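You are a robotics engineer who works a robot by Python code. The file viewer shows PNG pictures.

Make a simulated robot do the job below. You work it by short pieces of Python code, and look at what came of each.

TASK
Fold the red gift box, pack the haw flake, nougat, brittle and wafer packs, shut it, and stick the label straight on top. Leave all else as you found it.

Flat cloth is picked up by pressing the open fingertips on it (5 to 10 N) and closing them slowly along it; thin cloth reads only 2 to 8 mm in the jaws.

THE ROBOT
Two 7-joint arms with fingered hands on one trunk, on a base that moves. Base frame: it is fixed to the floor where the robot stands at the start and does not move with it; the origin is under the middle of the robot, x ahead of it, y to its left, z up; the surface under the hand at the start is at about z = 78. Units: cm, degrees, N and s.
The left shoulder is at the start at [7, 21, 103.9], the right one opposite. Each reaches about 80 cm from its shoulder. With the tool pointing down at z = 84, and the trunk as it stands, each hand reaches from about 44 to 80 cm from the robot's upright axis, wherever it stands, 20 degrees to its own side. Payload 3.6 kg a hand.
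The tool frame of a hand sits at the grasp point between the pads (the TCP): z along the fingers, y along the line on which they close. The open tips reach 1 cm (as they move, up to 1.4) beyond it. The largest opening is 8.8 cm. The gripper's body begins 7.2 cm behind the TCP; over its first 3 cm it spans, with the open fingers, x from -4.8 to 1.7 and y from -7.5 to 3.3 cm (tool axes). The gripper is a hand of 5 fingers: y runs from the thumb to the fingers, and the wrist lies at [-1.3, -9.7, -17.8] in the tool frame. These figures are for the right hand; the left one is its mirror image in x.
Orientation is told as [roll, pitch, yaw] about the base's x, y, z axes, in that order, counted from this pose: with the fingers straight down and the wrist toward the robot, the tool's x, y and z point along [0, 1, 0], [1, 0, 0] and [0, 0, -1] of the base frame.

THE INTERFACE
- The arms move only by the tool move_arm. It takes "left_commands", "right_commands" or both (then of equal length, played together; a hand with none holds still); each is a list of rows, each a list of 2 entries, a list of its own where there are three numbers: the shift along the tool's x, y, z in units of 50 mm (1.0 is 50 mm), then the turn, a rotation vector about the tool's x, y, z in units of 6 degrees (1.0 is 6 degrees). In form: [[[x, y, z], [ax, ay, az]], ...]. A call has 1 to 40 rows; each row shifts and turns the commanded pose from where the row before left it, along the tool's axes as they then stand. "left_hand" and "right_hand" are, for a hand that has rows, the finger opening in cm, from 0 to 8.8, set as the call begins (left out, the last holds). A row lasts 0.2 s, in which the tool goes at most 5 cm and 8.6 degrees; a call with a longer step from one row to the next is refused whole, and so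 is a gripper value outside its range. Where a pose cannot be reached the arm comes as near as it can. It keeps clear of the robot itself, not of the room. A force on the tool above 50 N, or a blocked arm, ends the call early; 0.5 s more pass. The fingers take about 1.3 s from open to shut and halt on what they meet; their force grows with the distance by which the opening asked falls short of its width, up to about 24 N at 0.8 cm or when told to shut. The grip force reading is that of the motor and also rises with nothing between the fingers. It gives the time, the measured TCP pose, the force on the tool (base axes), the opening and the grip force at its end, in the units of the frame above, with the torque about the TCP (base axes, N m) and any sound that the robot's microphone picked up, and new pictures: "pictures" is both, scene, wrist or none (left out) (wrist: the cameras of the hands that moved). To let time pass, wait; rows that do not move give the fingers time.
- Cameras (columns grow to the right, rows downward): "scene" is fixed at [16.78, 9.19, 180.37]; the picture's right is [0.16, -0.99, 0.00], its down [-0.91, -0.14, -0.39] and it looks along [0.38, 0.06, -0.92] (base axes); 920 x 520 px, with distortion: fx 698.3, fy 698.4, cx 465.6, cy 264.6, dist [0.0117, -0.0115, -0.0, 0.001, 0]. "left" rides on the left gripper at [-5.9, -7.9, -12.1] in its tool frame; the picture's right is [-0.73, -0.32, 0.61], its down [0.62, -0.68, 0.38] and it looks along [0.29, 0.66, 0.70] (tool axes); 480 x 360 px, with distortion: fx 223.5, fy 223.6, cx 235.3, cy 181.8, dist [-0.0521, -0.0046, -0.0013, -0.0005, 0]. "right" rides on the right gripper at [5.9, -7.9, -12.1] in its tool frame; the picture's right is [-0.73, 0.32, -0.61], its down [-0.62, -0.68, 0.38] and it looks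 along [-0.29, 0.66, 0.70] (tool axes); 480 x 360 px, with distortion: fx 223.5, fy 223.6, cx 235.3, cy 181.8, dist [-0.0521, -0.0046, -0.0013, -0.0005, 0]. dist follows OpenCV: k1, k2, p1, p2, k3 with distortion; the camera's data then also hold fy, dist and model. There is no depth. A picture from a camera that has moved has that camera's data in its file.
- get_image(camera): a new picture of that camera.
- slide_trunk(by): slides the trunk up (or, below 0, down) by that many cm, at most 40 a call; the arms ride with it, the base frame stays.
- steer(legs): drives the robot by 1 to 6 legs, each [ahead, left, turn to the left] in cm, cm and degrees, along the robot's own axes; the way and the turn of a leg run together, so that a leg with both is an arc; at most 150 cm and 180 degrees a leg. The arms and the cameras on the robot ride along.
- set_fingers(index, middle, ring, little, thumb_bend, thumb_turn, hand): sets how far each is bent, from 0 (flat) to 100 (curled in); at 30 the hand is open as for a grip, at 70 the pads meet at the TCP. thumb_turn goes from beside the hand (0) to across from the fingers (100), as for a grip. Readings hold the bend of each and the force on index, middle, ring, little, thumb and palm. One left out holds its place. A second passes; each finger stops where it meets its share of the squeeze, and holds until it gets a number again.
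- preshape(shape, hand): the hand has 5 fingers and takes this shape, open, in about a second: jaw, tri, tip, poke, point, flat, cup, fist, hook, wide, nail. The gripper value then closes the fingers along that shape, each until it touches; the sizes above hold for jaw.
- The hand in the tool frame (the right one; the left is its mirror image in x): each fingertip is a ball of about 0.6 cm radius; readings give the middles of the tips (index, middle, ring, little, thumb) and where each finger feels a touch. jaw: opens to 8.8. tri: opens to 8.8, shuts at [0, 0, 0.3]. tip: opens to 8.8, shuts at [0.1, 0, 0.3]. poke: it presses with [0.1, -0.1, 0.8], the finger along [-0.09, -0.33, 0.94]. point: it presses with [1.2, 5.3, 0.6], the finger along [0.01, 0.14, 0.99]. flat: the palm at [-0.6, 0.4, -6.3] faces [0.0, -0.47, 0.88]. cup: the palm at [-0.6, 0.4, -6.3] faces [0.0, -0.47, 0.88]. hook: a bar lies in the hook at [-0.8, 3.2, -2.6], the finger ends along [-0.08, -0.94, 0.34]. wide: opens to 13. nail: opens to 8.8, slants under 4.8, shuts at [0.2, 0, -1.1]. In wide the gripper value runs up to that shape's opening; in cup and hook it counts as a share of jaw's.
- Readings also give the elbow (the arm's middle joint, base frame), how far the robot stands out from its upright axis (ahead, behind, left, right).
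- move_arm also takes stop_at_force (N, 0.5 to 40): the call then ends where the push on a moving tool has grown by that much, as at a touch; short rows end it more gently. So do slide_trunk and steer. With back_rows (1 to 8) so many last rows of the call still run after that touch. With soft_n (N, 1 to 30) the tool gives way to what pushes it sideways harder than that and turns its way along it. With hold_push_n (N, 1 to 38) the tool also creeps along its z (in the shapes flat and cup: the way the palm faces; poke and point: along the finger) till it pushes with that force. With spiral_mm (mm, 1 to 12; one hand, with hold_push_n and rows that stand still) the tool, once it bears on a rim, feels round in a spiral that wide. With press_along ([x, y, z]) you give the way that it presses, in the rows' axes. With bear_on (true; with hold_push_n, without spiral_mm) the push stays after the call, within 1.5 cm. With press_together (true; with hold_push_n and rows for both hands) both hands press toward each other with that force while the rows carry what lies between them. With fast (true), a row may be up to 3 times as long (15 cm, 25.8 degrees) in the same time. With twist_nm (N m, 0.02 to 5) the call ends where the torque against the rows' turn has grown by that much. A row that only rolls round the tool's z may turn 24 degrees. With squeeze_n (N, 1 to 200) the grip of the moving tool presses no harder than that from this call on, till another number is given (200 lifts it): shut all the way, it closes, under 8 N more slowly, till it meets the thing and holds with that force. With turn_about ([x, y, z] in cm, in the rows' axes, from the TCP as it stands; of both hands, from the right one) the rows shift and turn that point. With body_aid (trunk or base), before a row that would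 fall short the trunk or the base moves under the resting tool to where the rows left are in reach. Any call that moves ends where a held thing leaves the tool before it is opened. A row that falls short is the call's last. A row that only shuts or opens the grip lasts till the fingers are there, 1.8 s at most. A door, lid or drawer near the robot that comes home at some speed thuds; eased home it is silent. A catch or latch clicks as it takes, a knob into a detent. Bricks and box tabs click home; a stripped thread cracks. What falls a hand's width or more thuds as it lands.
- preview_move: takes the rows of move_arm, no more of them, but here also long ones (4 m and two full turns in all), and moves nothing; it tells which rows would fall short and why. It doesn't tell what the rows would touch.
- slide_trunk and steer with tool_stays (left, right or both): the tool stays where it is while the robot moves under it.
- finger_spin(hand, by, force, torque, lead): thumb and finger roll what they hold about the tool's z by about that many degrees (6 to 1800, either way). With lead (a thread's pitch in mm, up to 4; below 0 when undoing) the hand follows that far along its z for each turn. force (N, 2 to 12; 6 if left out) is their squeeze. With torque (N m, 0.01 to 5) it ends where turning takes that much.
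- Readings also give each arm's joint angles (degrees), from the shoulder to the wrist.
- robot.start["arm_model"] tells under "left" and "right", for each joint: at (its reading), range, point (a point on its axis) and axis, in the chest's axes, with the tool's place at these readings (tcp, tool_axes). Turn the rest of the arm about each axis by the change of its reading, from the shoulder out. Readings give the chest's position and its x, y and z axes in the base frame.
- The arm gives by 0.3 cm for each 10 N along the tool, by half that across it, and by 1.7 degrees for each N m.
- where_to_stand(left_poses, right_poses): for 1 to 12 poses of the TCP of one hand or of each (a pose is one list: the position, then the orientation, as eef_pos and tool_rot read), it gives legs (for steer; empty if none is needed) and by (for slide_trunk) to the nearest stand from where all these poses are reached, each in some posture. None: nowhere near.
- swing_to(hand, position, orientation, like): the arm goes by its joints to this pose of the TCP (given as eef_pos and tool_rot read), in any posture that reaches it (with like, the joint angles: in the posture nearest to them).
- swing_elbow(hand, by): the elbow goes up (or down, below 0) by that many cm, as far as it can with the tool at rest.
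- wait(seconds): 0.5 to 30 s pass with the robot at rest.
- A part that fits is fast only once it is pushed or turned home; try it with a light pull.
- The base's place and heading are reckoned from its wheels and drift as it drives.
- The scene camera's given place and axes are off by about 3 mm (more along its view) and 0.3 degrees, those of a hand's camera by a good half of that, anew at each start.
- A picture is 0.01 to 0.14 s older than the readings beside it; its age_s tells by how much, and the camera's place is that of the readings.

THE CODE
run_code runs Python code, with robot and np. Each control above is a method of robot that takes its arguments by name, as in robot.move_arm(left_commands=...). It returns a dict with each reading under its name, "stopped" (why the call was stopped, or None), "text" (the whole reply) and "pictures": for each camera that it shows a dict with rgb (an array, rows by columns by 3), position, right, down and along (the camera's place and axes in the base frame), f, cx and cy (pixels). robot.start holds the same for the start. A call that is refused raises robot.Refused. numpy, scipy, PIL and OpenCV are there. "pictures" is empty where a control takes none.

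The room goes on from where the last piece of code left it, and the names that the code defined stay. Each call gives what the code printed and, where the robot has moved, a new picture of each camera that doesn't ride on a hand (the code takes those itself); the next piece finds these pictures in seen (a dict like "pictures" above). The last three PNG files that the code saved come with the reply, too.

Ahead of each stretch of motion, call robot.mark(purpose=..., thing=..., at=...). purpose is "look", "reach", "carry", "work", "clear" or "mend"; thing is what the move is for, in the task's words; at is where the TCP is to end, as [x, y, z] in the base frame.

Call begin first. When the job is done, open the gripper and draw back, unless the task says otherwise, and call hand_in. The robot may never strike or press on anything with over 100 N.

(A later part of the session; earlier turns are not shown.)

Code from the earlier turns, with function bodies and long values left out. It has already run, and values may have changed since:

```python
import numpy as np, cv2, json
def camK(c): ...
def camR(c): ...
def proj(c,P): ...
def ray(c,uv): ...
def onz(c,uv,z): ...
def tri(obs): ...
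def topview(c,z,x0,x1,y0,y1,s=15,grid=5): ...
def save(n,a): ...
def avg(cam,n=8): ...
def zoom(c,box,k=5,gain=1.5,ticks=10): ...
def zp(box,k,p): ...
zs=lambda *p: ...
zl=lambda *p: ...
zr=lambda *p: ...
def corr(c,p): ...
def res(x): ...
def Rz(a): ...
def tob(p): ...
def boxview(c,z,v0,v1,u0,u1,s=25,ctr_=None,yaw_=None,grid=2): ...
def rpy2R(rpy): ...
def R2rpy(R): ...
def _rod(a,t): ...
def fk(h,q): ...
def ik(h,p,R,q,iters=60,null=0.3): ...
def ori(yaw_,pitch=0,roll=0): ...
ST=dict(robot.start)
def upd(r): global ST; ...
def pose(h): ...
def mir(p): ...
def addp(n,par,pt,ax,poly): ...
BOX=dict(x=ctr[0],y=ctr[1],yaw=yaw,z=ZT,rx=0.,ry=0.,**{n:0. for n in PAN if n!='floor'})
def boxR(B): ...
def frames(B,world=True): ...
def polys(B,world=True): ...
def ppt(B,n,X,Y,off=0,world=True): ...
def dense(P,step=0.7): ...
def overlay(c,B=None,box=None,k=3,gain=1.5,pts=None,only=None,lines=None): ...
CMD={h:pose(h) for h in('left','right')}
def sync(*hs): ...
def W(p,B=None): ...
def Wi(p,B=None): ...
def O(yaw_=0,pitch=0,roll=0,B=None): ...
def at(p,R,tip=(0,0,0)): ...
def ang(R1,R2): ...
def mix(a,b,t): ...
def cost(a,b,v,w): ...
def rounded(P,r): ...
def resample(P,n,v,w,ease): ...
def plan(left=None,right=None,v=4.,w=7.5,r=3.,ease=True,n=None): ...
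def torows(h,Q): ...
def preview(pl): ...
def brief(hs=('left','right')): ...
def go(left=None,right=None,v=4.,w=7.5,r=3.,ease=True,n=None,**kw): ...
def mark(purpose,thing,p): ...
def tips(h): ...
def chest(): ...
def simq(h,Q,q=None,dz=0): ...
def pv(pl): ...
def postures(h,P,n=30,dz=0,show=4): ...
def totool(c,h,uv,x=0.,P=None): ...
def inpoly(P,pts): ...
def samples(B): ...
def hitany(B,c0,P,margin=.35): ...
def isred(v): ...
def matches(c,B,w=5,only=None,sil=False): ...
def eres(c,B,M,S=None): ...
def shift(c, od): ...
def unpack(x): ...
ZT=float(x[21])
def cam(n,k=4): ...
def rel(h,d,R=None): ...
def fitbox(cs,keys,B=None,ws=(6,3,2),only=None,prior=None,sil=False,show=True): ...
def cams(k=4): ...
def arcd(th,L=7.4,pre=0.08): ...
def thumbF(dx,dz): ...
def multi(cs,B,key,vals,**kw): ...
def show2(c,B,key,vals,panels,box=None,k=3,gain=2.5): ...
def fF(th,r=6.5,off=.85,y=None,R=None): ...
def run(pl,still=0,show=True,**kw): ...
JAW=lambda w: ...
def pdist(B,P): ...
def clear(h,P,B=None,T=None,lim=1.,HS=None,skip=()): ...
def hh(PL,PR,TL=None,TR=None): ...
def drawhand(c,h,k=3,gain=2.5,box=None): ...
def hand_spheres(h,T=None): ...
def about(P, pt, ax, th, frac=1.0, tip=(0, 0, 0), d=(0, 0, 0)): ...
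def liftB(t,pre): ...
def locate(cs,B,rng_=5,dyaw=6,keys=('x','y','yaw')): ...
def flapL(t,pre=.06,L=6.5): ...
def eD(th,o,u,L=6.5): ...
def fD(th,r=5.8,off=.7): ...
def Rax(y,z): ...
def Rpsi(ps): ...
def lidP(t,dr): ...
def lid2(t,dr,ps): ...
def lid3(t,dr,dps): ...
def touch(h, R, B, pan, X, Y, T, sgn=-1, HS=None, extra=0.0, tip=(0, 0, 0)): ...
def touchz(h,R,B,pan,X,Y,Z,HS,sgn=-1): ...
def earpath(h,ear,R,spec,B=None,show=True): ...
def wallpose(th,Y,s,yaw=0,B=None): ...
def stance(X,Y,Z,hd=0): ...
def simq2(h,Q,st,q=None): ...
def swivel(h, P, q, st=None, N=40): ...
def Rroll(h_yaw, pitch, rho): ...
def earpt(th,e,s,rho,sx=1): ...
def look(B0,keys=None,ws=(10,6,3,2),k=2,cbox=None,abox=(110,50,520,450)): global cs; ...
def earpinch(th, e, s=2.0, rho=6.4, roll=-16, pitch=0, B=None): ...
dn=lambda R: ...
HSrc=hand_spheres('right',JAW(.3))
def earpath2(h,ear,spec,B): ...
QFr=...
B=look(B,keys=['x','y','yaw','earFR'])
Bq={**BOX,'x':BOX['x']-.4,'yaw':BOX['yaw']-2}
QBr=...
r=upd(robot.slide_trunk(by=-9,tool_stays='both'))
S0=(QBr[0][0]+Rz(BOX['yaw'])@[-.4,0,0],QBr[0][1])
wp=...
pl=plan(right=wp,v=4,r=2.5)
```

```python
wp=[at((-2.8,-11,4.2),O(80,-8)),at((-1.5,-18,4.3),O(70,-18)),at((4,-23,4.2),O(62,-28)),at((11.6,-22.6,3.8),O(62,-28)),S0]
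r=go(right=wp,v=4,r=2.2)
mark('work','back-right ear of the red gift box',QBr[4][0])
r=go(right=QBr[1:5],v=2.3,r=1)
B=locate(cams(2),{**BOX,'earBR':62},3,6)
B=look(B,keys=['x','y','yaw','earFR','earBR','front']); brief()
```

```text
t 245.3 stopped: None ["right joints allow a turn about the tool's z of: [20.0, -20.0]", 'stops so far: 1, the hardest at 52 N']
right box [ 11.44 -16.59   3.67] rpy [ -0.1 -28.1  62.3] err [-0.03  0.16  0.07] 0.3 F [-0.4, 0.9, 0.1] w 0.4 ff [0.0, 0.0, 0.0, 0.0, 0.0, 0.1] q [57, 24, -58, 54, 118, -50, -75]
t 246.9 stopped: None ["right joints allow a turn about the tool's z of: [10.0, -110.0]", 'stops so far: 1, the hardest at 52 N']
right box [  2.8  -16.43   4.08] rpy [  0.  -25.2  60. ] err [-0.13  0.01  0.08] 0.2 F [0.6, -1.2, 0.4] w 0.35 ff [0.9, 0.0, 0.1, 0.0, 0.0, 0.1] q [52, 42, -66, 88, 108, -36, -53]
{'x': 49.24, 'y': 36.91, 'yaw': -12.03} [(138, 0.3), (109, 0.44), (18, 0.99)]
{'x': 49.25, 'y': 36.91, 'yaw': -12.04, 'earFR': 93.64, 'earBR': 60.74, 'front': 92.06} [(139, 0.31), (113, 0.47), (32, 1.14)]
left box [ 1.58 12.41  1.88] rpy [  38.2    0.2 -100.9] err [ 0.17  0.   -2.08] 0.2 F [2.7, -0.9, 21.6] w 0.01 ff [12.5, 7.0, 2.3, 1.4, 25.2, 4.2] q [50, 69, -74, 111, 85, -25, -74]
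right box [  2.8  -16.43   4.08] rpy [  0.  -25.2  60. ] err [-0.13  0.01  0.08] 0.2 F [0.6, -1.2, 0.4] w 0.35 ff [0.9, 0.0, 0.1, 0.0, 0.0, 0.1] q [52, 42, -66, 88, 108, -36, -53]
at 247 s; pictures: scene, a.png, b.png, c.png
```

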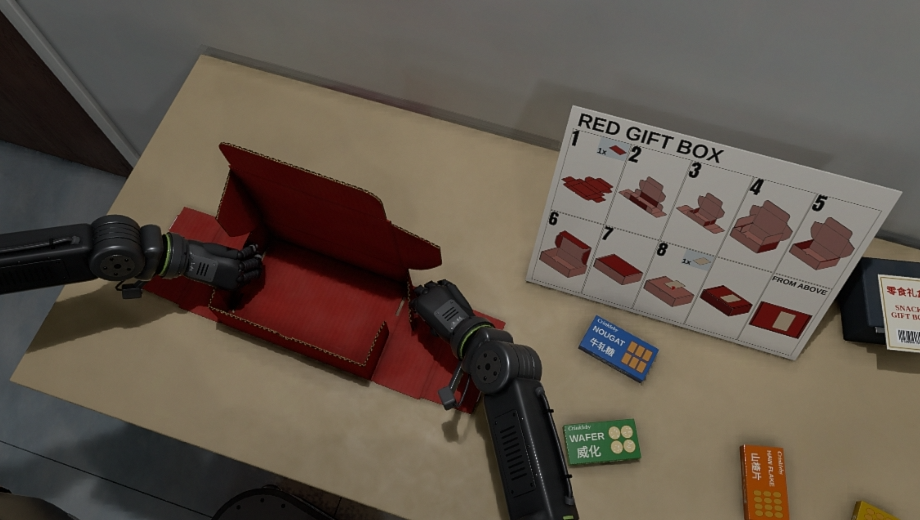

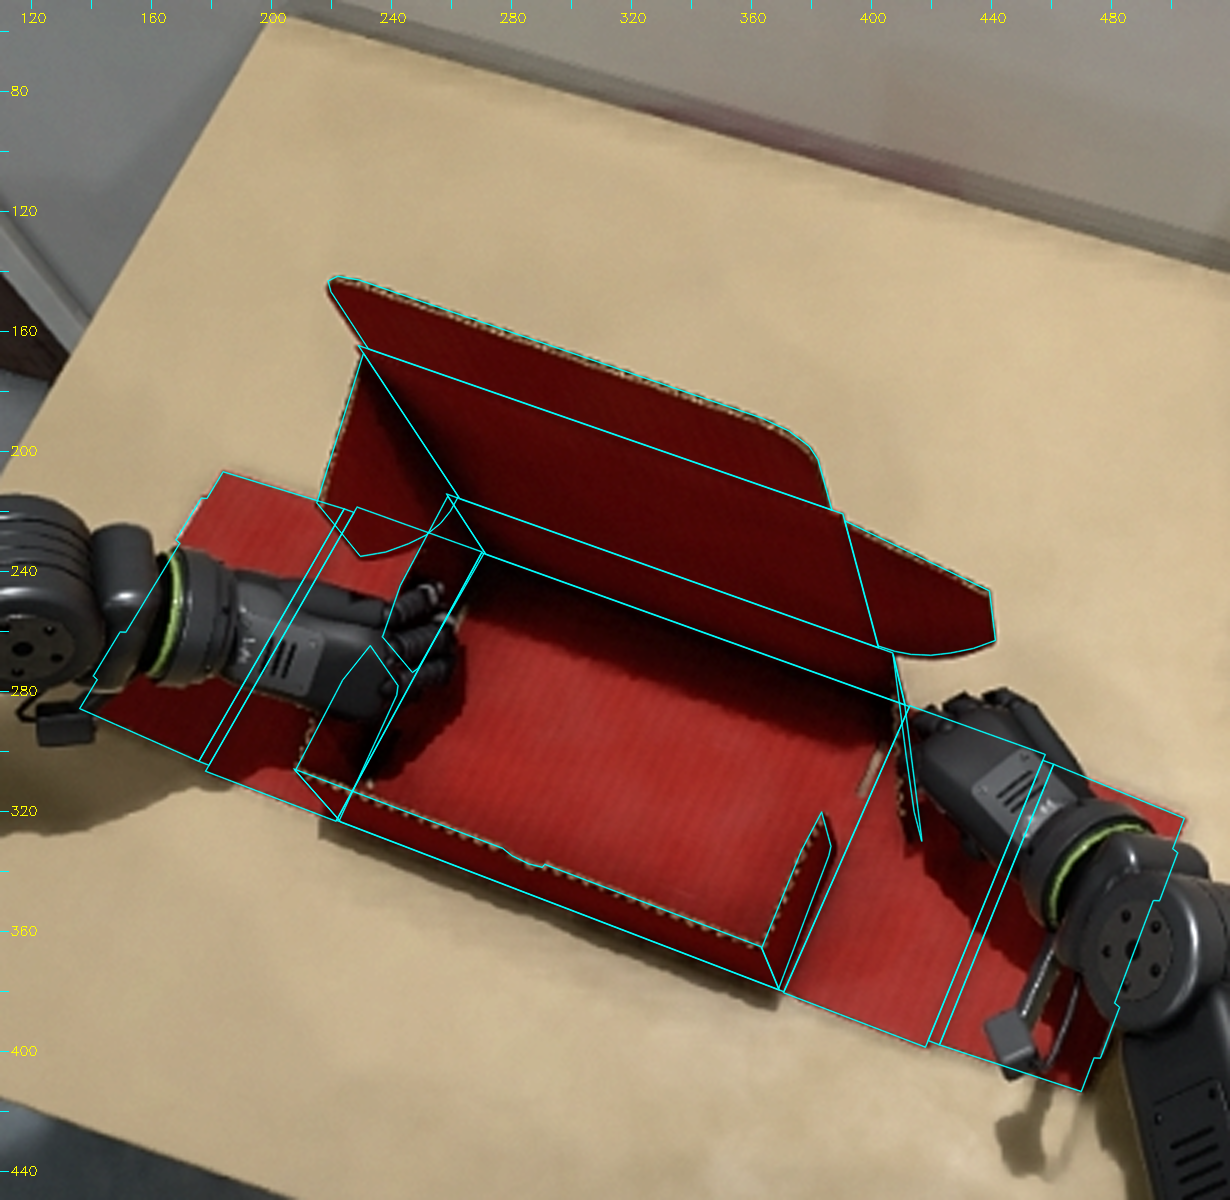

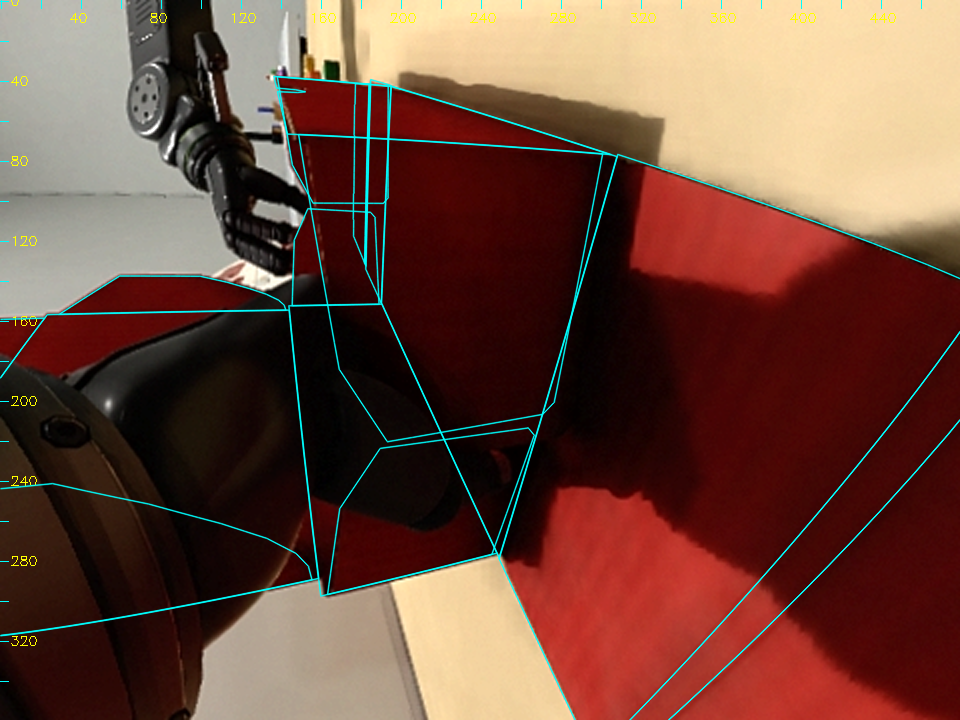

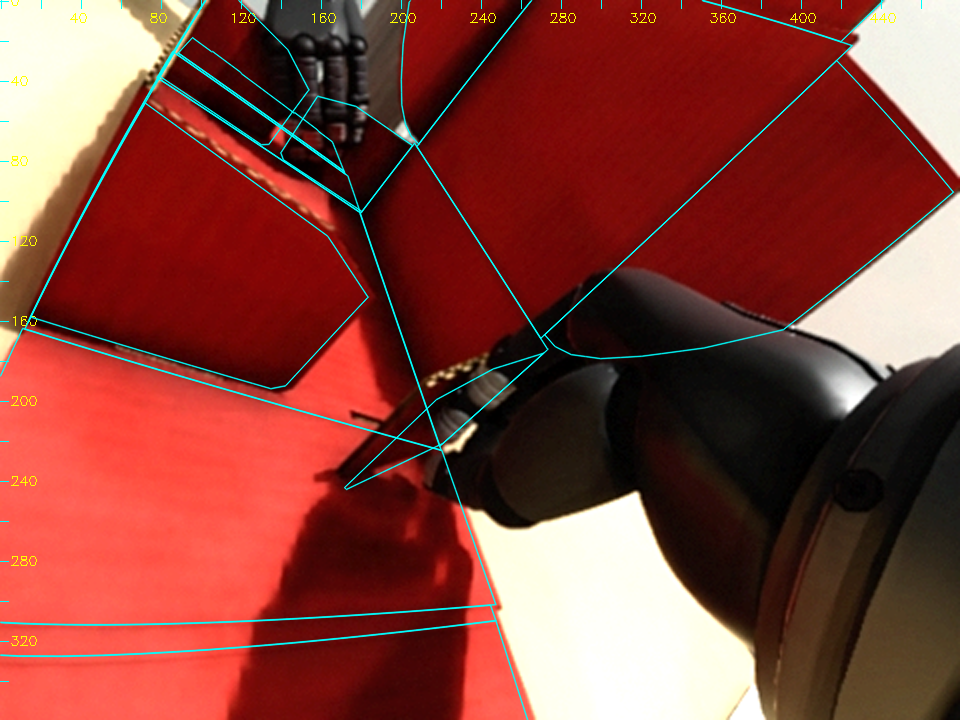

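```python
BOX.update(x=49.25,y=36.91,yaw=-12.04,earFR=93.6,front=91.5)
QBr=earpath2('right','earBR',[(85,4.2,5.2,56,-22,0),(105,4.3,5.4,50,-20,0),(120,4.3,5.6,44,-18,0),(135,4.2,5.9,38,-17,0),(147,4.1,6.1,32,-16,0),(161,4.,6.3,27,-15,0)],BOX)
mark('work','back-right ear of the red gift box',QBr[-1][0])
r=go(right=QBr,v=2.3,r=1)
B=locate(cams(2),{**BOX,'earBR':160},3,6)
B=look(B,keys=['x','y','yaw','earFR','earBR','front']); brief()
```

```text
85 [  3.  -14.7   4.2] ('index', 's', np.float64(6.4), 'rho', np.float64(4.9), 2.0) []
105 [  2.2 -12.9   4.3] ('index', 's', np.float64(6.5), 'rho', np.float64(5.4), 2.1) []
120 [  2.1 -11.4   4.3] ('index', 's', np.float64(6.4), 'rho', np.float64(5.8), 2.2) [(0.55, 'thumb', 'earFR')]
135 [ 2.3 -9.6  4.2] ('index', 's', np.float64(6.3), 'rho', np.float64(6.3), 2.2) [(0.2, 'thumb', 'earFR'), (0.66, 'thumbbase', 'earFR')]
147 [ 2.7 -8.4  4.1] ('middle', 's', np.float64(6.7), 'rho', np.float64(5.2), 2.3) []
161 [ 3.5 -7.1  4. ] ('ring', 's', np.float64(6.8), 'rho', np.float64(4.2), 2.5) []
[50, 45, 42, 38, 32, 27]
t 249.5 stopped: None ["right joints allow a turn about the tool's z of: [40.0, -140.0]", 'stops so far: 1, the hardest at 52 N']
right box [ 3.53 -7.07  4.21] rpy [  0.1 -15.   27. ] err [-0.    0.06  0.21] 0.1 F [-1.6, 0.1, -0.6] w 0.35 ff [0.0, 0.0, 0.9, 0.0, 0.0, 0.0] q [52, 27, -71, 103, 26, -54, 42]
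{'x': 49.21, 'y': 36.91, 'yaw': -12.14} [(157, 0.33), (103, 0.74), (20, 0.77)]
{'x': 49.21, 'y': 36.9, 'yaw': -12.13, 'earFR': 93.59, 'earBR': 154.41, 'front': 92.25} [(158, 0.35), (110, 0.69), (21, 0.8)]
left box [ 1.58 12.44  1.85] rpy [ 38.2   0.2 -99.9] err [ 0.17  0.   -2.11] 0.2 F [1.5, 0.9, 22.9] w 0.01 ff [12.0, 6.8, 2.3, 1.5, 25.6, 4.8] q [50, 68, -74, 111, 85, -25, -73]
right box [ 3.53 -7.07  4.21] rpy [  0.1 -15.   27. ] err [-0.    0.06  0.21] 0.1 F [-1.6, 0.1, -0.6] w 0.35 ff [0.0, 0.0, 0.9, 0.0, 0.0, 0.0] q [52, 27, -71, 103, 26, -54, 42]
at 250 s; pictures: scene, a.png, b.png, c.png
```

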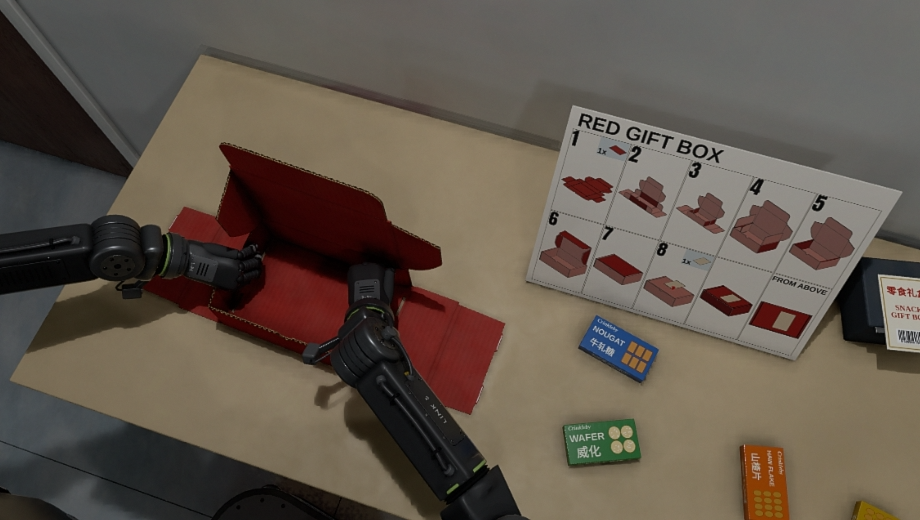

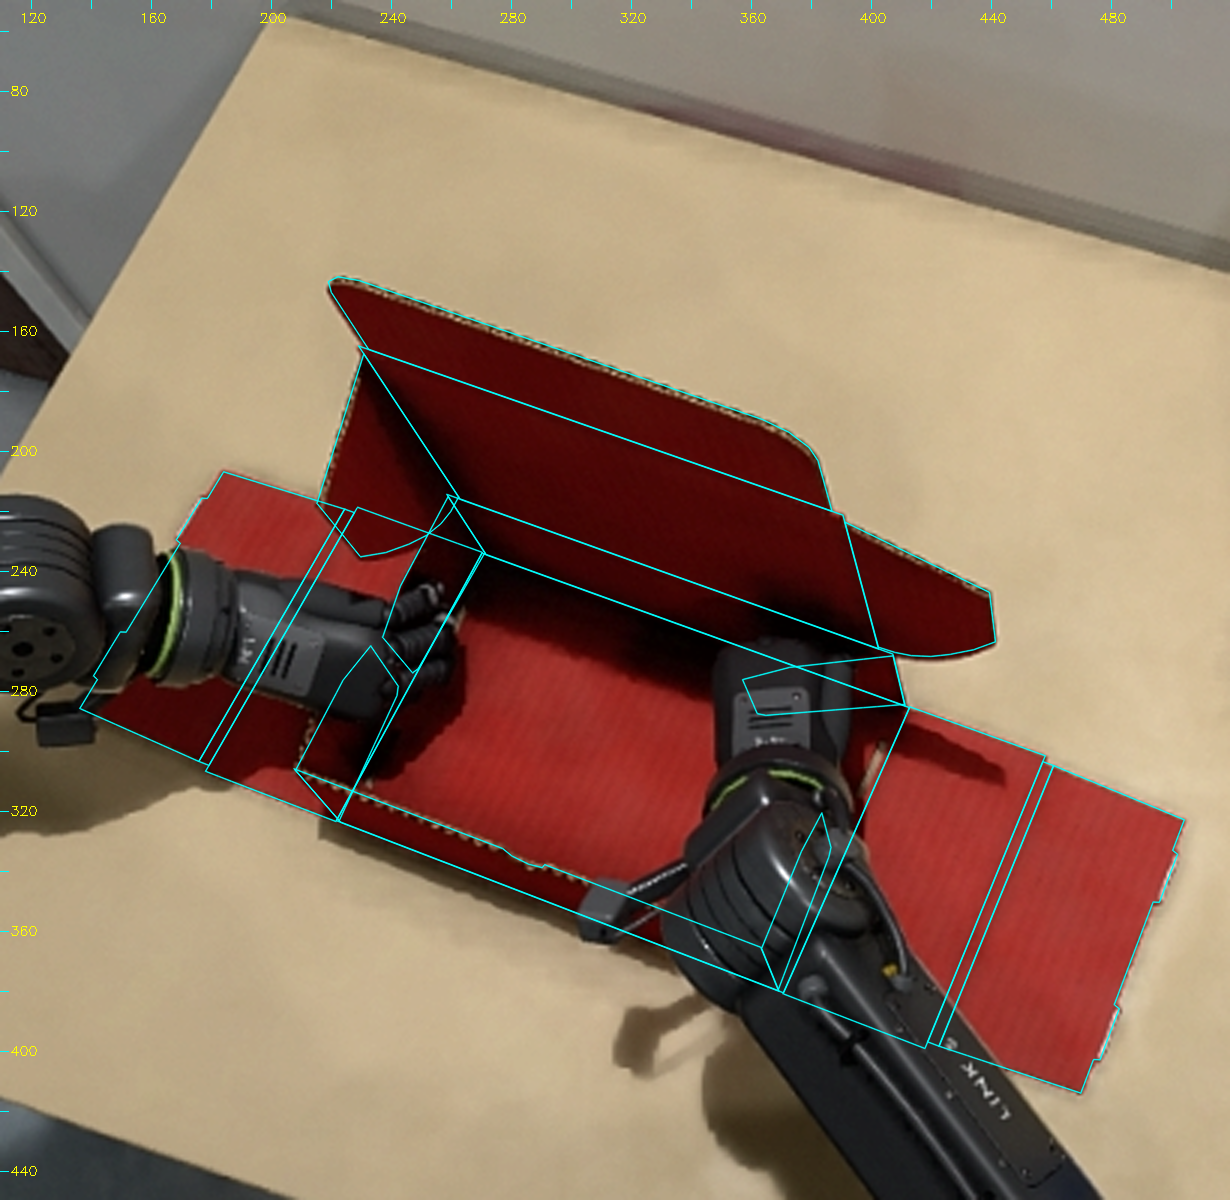

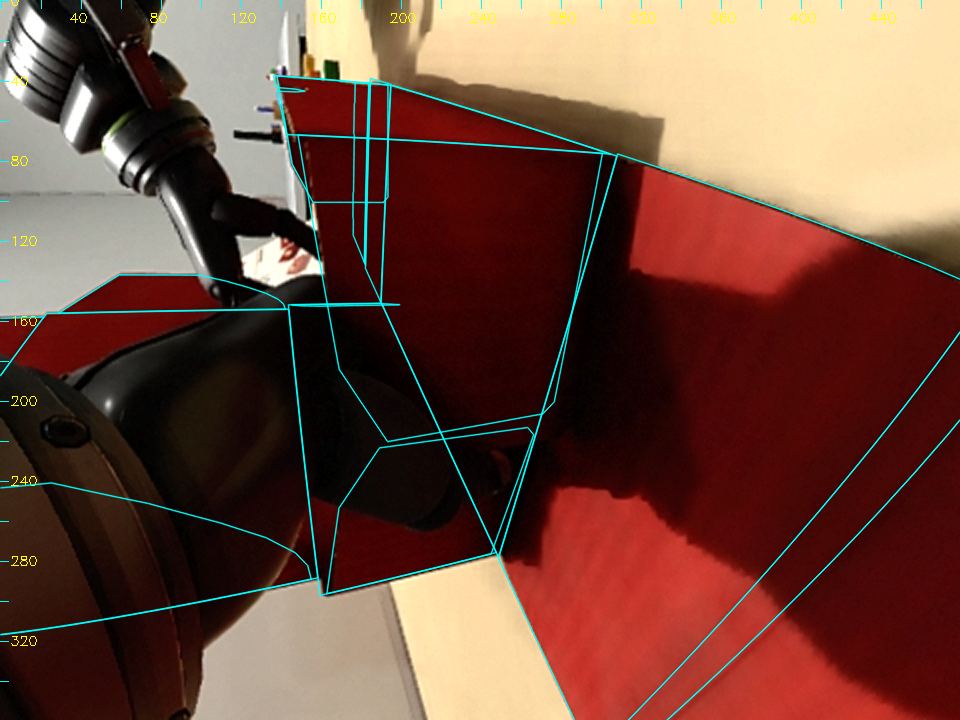

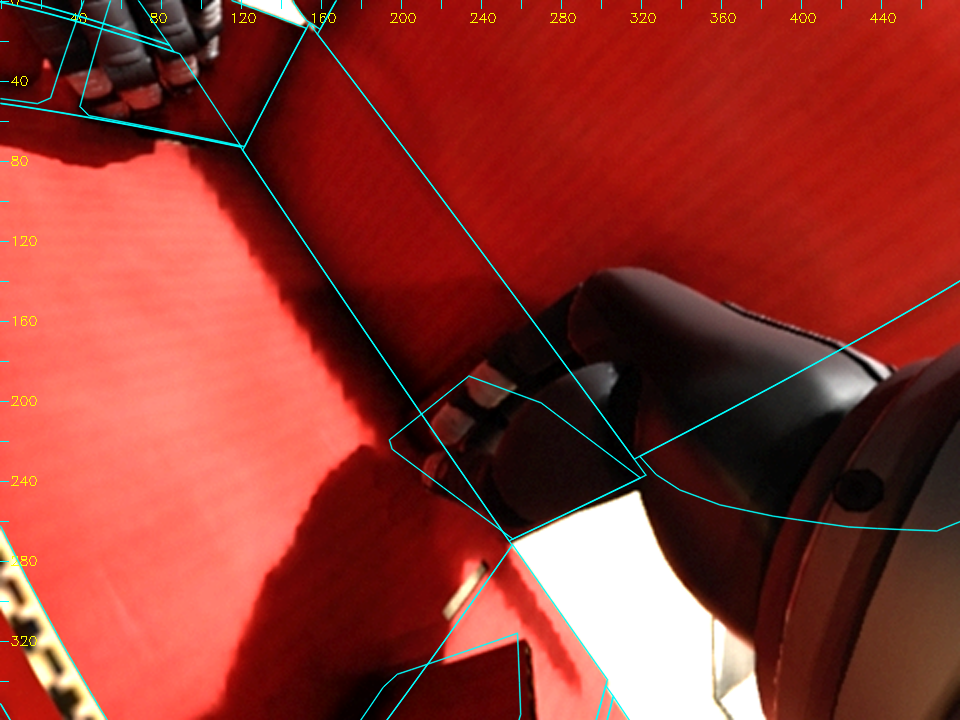

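```python
BOX.update(x=49.21,y=36.9,yaw=-12.13,earBR=90,front=91.5)
Rn=O(62,3); TT=np.array([0,-2.44,-1.15])
wp=[at((1.8,-9.5,5.5),O(33,-14)),at((1.2,-12.5,9),O(42,-10)),at((.8,-21,8.5),O(56,-2)),at((.3,-28.8,6),Rn,TT)]
pl=plan(right=wp,v=4,r=2.2)
for P,(q,e,m,J) in zip(pl['right'],simq('right',pl['right'])): print(Wi(P[0]).round(1),round(m),clear('right',P,BOX,HS=HSrc,lim=.8)[:3])
pv(pl)
mark('reach','right side wall of the red gift box',at((.3,-29.1,.7),Rn,TT)[0])
r=run(pl)
r=upd(robot.preshape(shape='nail',hand='right'))
r=go(right=[at((.3,-29.2,2.6),Rn,TT)],right_hand=3.5,n=4)
r=upd(robot.set_fingers(index=92,hand='right')); print(r['right_fingertips'],r['right_bend'])
B=look(BOX,keys=['x','y','yaw','earFR','earBR','front','back','lid','dustR'],k=3); brief()
```

```text
[ 2.6 -8.4  4.8] 29 [(0.26, 'little', 'earBR')]
[  1.6 -10.7   7. ] 32 [(-0.34, 'ring', 'earBR'), (0.52, 'thumb', 'earBR'), (0.58, 'middle', 'earBR')]
[  1.2 -13.2   8.7] 34 []
[  1.  -16.7   8.8] 33 []
[  0.9 -20.3   8.4] 30 []
[  1.1 -23.5   6.8] 28 []
[  1.3 -25.6   5.4] 26 []
[  1.4 -26.7   4.7] 26 []
8 rows; ['every row is in reach']
t 252.3 stopped: None ["right joints allow a turn about the tool's z of: [160.0, -50.0]", 'stops so far: 1, the hardest at 52 N']
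right box [  1.23 -26.53   4.87] rpy [-0.1  2.9 61.9] err [-0.14  0.2   0.14] 0.2 F [0.4, -0.3, -0.8] w 0.35 ff [0.0, 0.0, 0.0, 0.0, 0.1, 0.0] q [66, 47, -73, 87, 94, -60, -38]
t 254.6 stopped: None ["right joints allow a turn about the tool's z of: [170.0, -50.0]", 'stops so far: 1, the hardest at 52 N']
right box [  1.23 -26.98   1.48] rpy [-0.1  3.  62. ] err [-0.16  0.15  0.15] 0.1 F [-0.7, -0.3, 0.7] w 3.97 ff [0.0, 0.0, 0.0, 0.1, 0.0, 0.0] q [62, 46, -73, 84, 93, -57, -41]
[[0.56, -0.7, -2.98], [-0.7, -0.28, -4.03], [-2.14, -0.54, -4.61], [-3.08, -0.71, -5.17], [-0.03, -2.88, -1.07]] [88.0, 93.0, 95.0, 96.0, 38.0, 100.0]
{'x': 49.2, 'y': 36.94, 'yaw': -12.19, 'earFR': 93.62, 'earBR': 109.15, 'front': 92.52, 'back': 91.66, 'lid': 0.07, 'dustR': 0.11} [(154, 0.37), (121, 0.64), (64, 0.62)]
left box [ 1.6  12.45  1.84] rpy [ 38.    0.2 -99.7] err [ 0.17 -0.01 -2.12] 0.3 F [1.8, 1.1, 22.3] w 0.01 ff [11.8, 6.7, 2.2, 1.6, 25.8, 5.0] q [50, 68, -74, 111, 85, -25, -73]
right box [  1.24 -26.99   1.49] rpy [-0.2  2.8 61.8] err [-0.15  0.14  0.16] 0.3 F [0.8, -0.6, 0.1] w 1.44 ff [0.0, 0.1, 0.1, 0.0, 0.0, 0.1] q [62, 46, -73, 84, 93, -57, -41]
at 256 s; pictures: scene, a.png, b.png, c.png
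```

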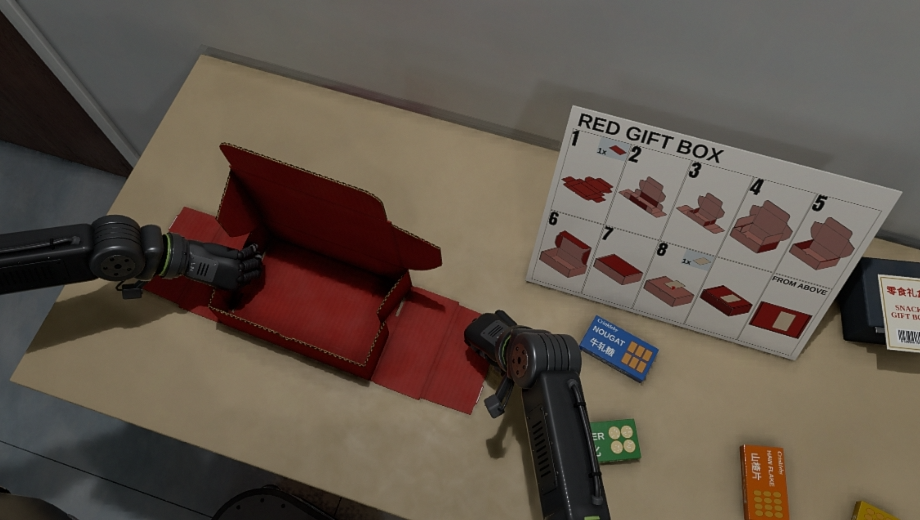

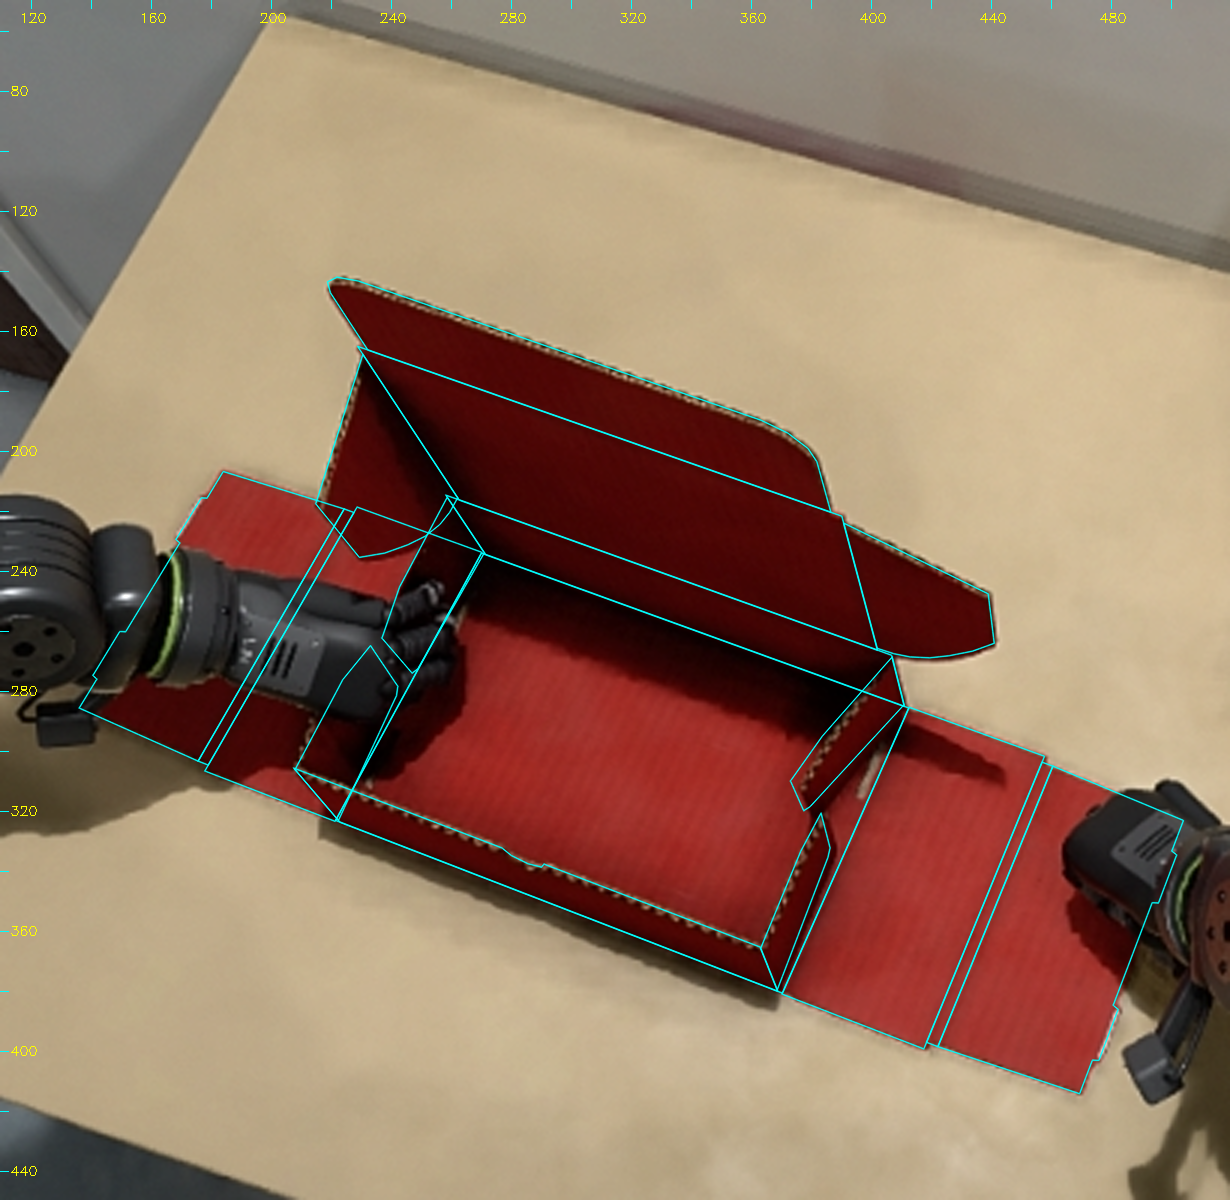

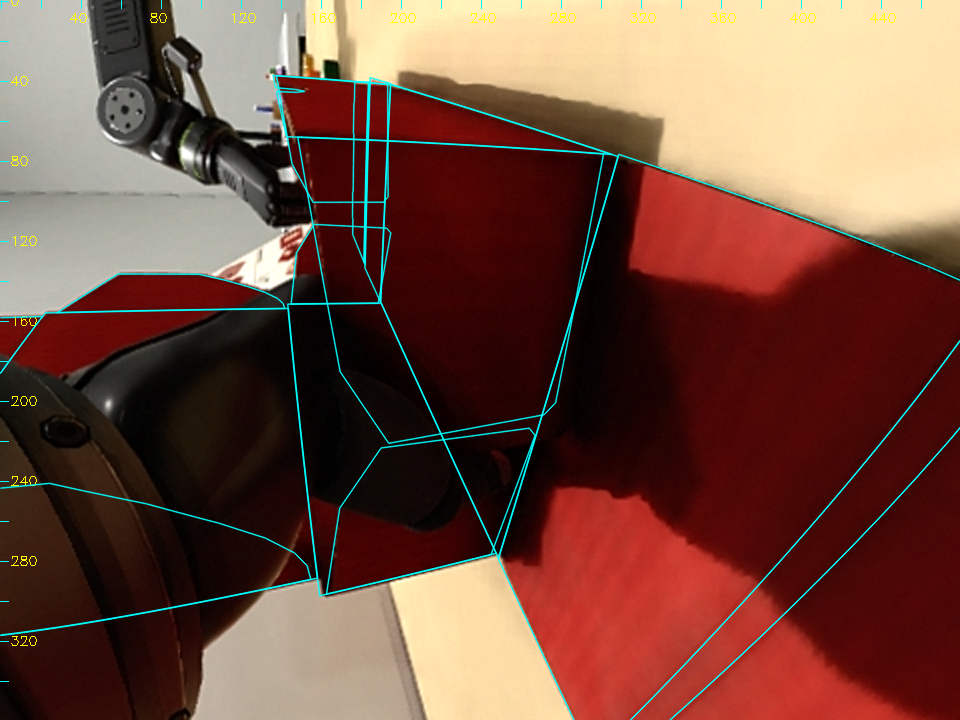

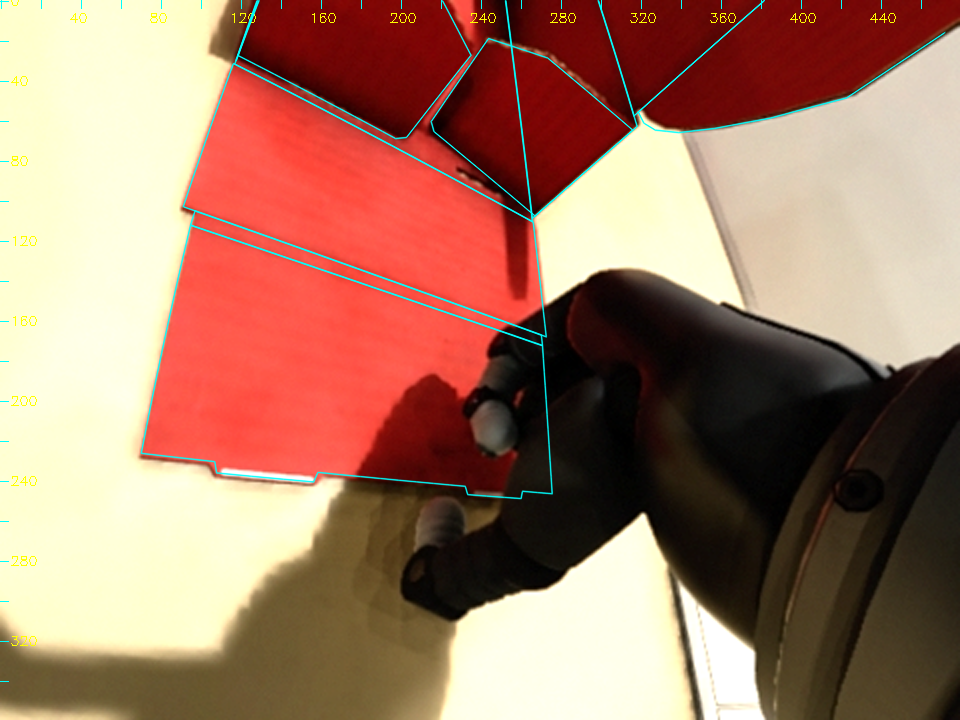

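```python
BOX.update(x=49.2,y=36.93,yaw=-12.17,earBR=109,back=91.5,front=92,lid=.1)
TR=np.array(r['right_fingertips'][4]); Rn=O(62,3)
def thumb(h): p,R=pose(h); return Wi(p+R@np.array(ST[h+'_fingertips'][4]))
print(thumb('right').round(2))
mark('work','right side wall of the red gift box',at((.4,-28.5,.6),Rn,TR)[0])
r=go(right=[at((.5,-29.25,.62),Rn,TR)],v=.9,still=4,hold_push_n=3); print(thumb('right').round(2))
Zc=thumb('right')[2]
```

```text
[ -0.03 -29.52   2.7 ]
t 258.0 stopped: None ["right joints allow a turn about the tool's z of: [170.0, -50.0]", 'stops so far: 1, the hardest at 52 N']
right box [  1.77 -26.73  -0.75] rpy [-0.2  2.9 62. ] err [-0.02  0.02 -0.15] 0.2 F [-0.9, -0.7, 3.8] w 1.48 ff [0.1, 0.0, 0.1, 0.1, 3.5, 0.0] q [60, 44, -74, 81, 93, -55, -43]
[  0.32 -29.22   0.5 ]
at 258 s; pictures: scene
```

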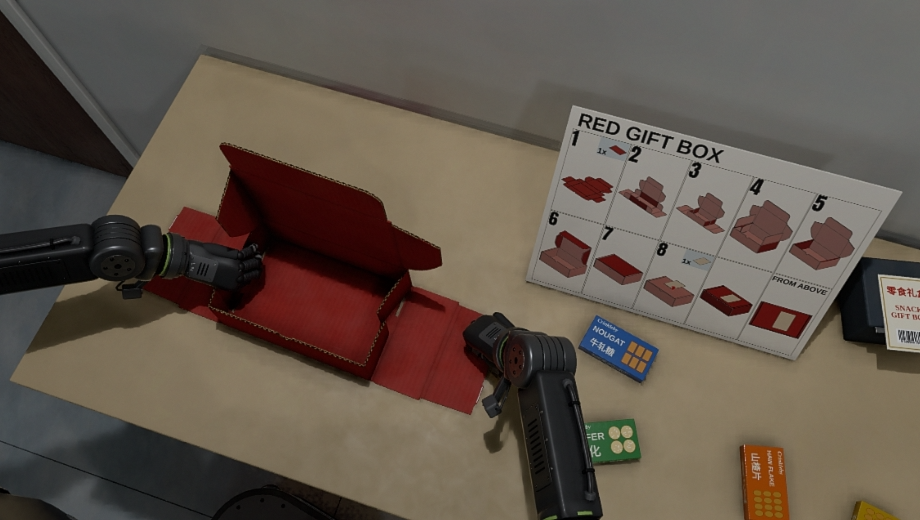

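```python
r=go(right=[rel('right',(0,.9,0))],n=4,still=2,hold_push_n=3); print(thumb('right').round(2),r.get('right_mean force'),r.get('right_touch'))
c=cam('right',2); save('a.png',zoom(c,(170,210,280,310),k=8,gain=2.5))
```

```text
t 259.4 stopped: None ["right joints allow a turn about the tool's z of: [170.0, -50.0]", 'stops so far: 1, the hardest at 52 N']
right box [  1.67 -25.92  -0.84] rpy [-0.3  2.9 62. ] err [-0.14 -0.05 -0.24] 0.3 F [-1.1, -2.7, 4.7] w 1.5 ff [0.0, 0.0, 0.0, 0.0, 5.9, 0.1] q [60, 43, -74, 82, 92, -55, -42]
[  0.31 -28.49   0.38] [-1.28, -2.68, 3.17] [None, None, None, None, [-0.15, -2.64, -0.54]]
at 259 s; pictures: scene, a.png
```

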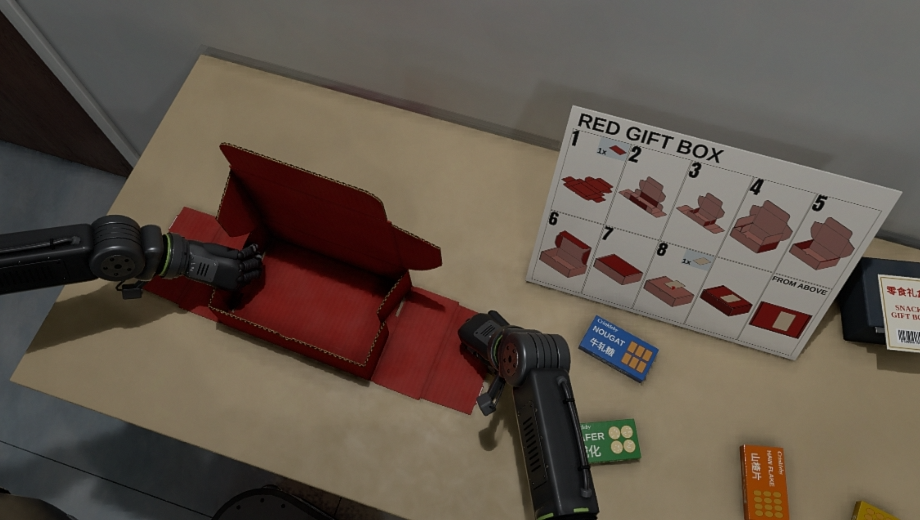

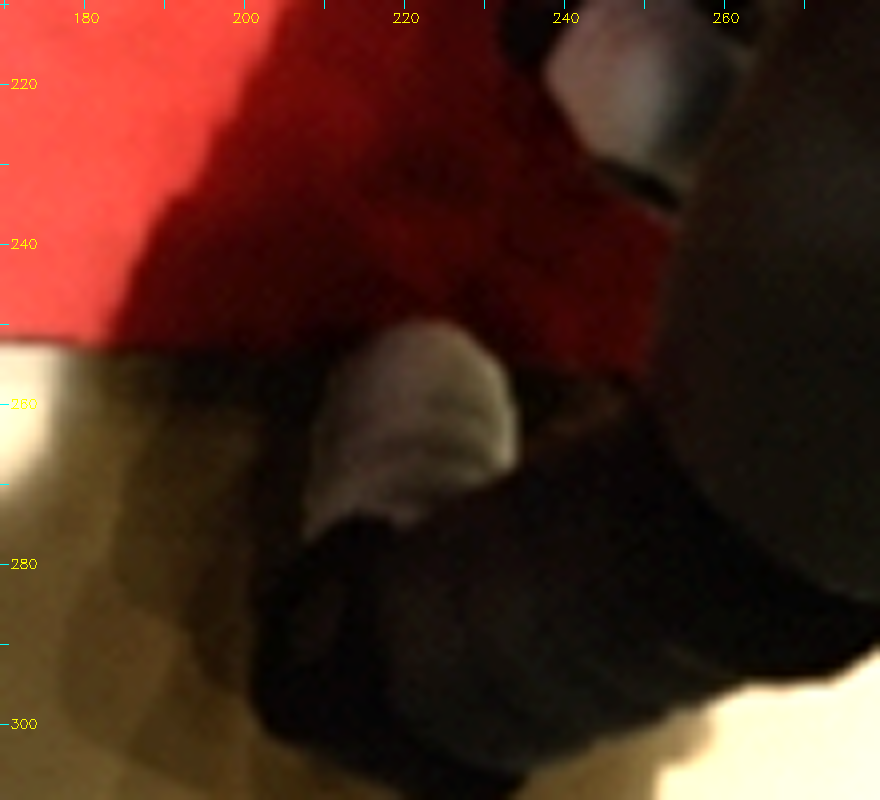

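```python
r=go(right=[rel('right',(0,.32,0))],n=2,still=1,hold_push_n=3); print(thumb('right').round(2),r.get('right_mean force'),r.get('right_touch'))
PA=CMD['right']
def sidearc(th,L=15.5,pre=0.): a=np.radians(th); return np.array([0,L*(1-np.cos(a))+pre*np.cos(a),L*np.sin(a)-pre*np.sin(a)])
def sideP(P0,th,L=15.5,pre=0.,sg=1,dz=0): return (P0[0]+Rz(BOX['yaw'])@(sidearc(th,L,pre)*[1,sg,1]+[0,0,dz]),P0[1])
if abs(r['right_mean force'][1])>3.3:
    r=run({'right':[sideP(PA,t,pre=.05) for t in(.8,2,4,6.5,9)]},still=2); print(thumb('right').round(2),r.get('right_mean force'),r.get('right_touch'))
    B=look({**BOX,'outR':8},keys=['x','y','yaw','outR'],k=2)
```

```text
t 260.2 stopped: None ["right joints allow a turn about the tool's z of: [170.0, -50.0]", 'stops so far: 1, the hardest at 52 N']
right box [  1.66 -25.86  -0.72] rpy [-0.3  2.9 62. ] err [-0.21 -0.3  -0.12] 0.3 F [-1.6, -6.6, 3.9] w 1.65 ff [0.1, 0.0, 0.1, 0.1, 9.3, 0.0] q [60, 43, -74, 82, 91, -55, -41]
[  0.41 -28.54   0.53] None [None, None, None, None, [-0.02, -2.76, -0.45]]
Traceback (most recent call last):
  File "code110", line 5, in <module>
    if abs(r['right_mean force'][1])>3.3:
           ~^^^^^^^^^^^^^^^^^^^^
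KeyError: 'right_mean force'
at 260 s; pictures: scene
```

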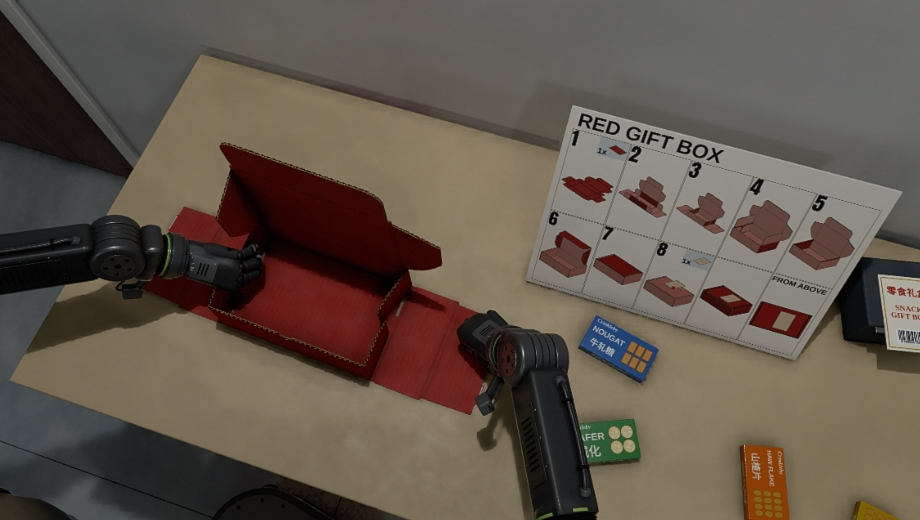

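```python
mark('work','right side wall of the red gift box',sideP(PA,11)[0])
r=run({'right':[sideP(PA,t,pre=0) for t in(.8,2,4.5,7.5,11)]},still=2); print(thumb('right').round(2),r.get('right_mean force'),r.get('right_touch'))
B=look({**BOX,'outR':10},keys=['x','y','yaw','outR','stripR'],k=2)
```

```text
t 261.7 stopped: None ["right joints allow a turn about the tool's z of: [160.0, -50.0]", 'stops so far: 1, the hardest at 52 N']
right box [  1.7  -25.23   2.1 ] rpy [-0.   2.9 62.1] err [-0.1   0.03 -0.26] 0.1 F [-0.9, -4.6, 0.2] w 1.67 ff [0.0, 0.1, 0.0, 0.0, 5.4, 0.0] q [63, 44, -73, 85, 91, -58, -38]
[  0.46 -27.96   3.35] [-1.46, -5.51, 0.18] [None, None, None, None, [0.28, -2.76, -0.27]]
{'x': 49.07, 'y': 36.95, 'yaw': -12.18, 'outR': 5.53, 'stripR': -31.31} [(143, 0.48), (118, 0.48), (52, 0.37)]
at 262 s; pictures: scene, a.png, b.png, c.png
```

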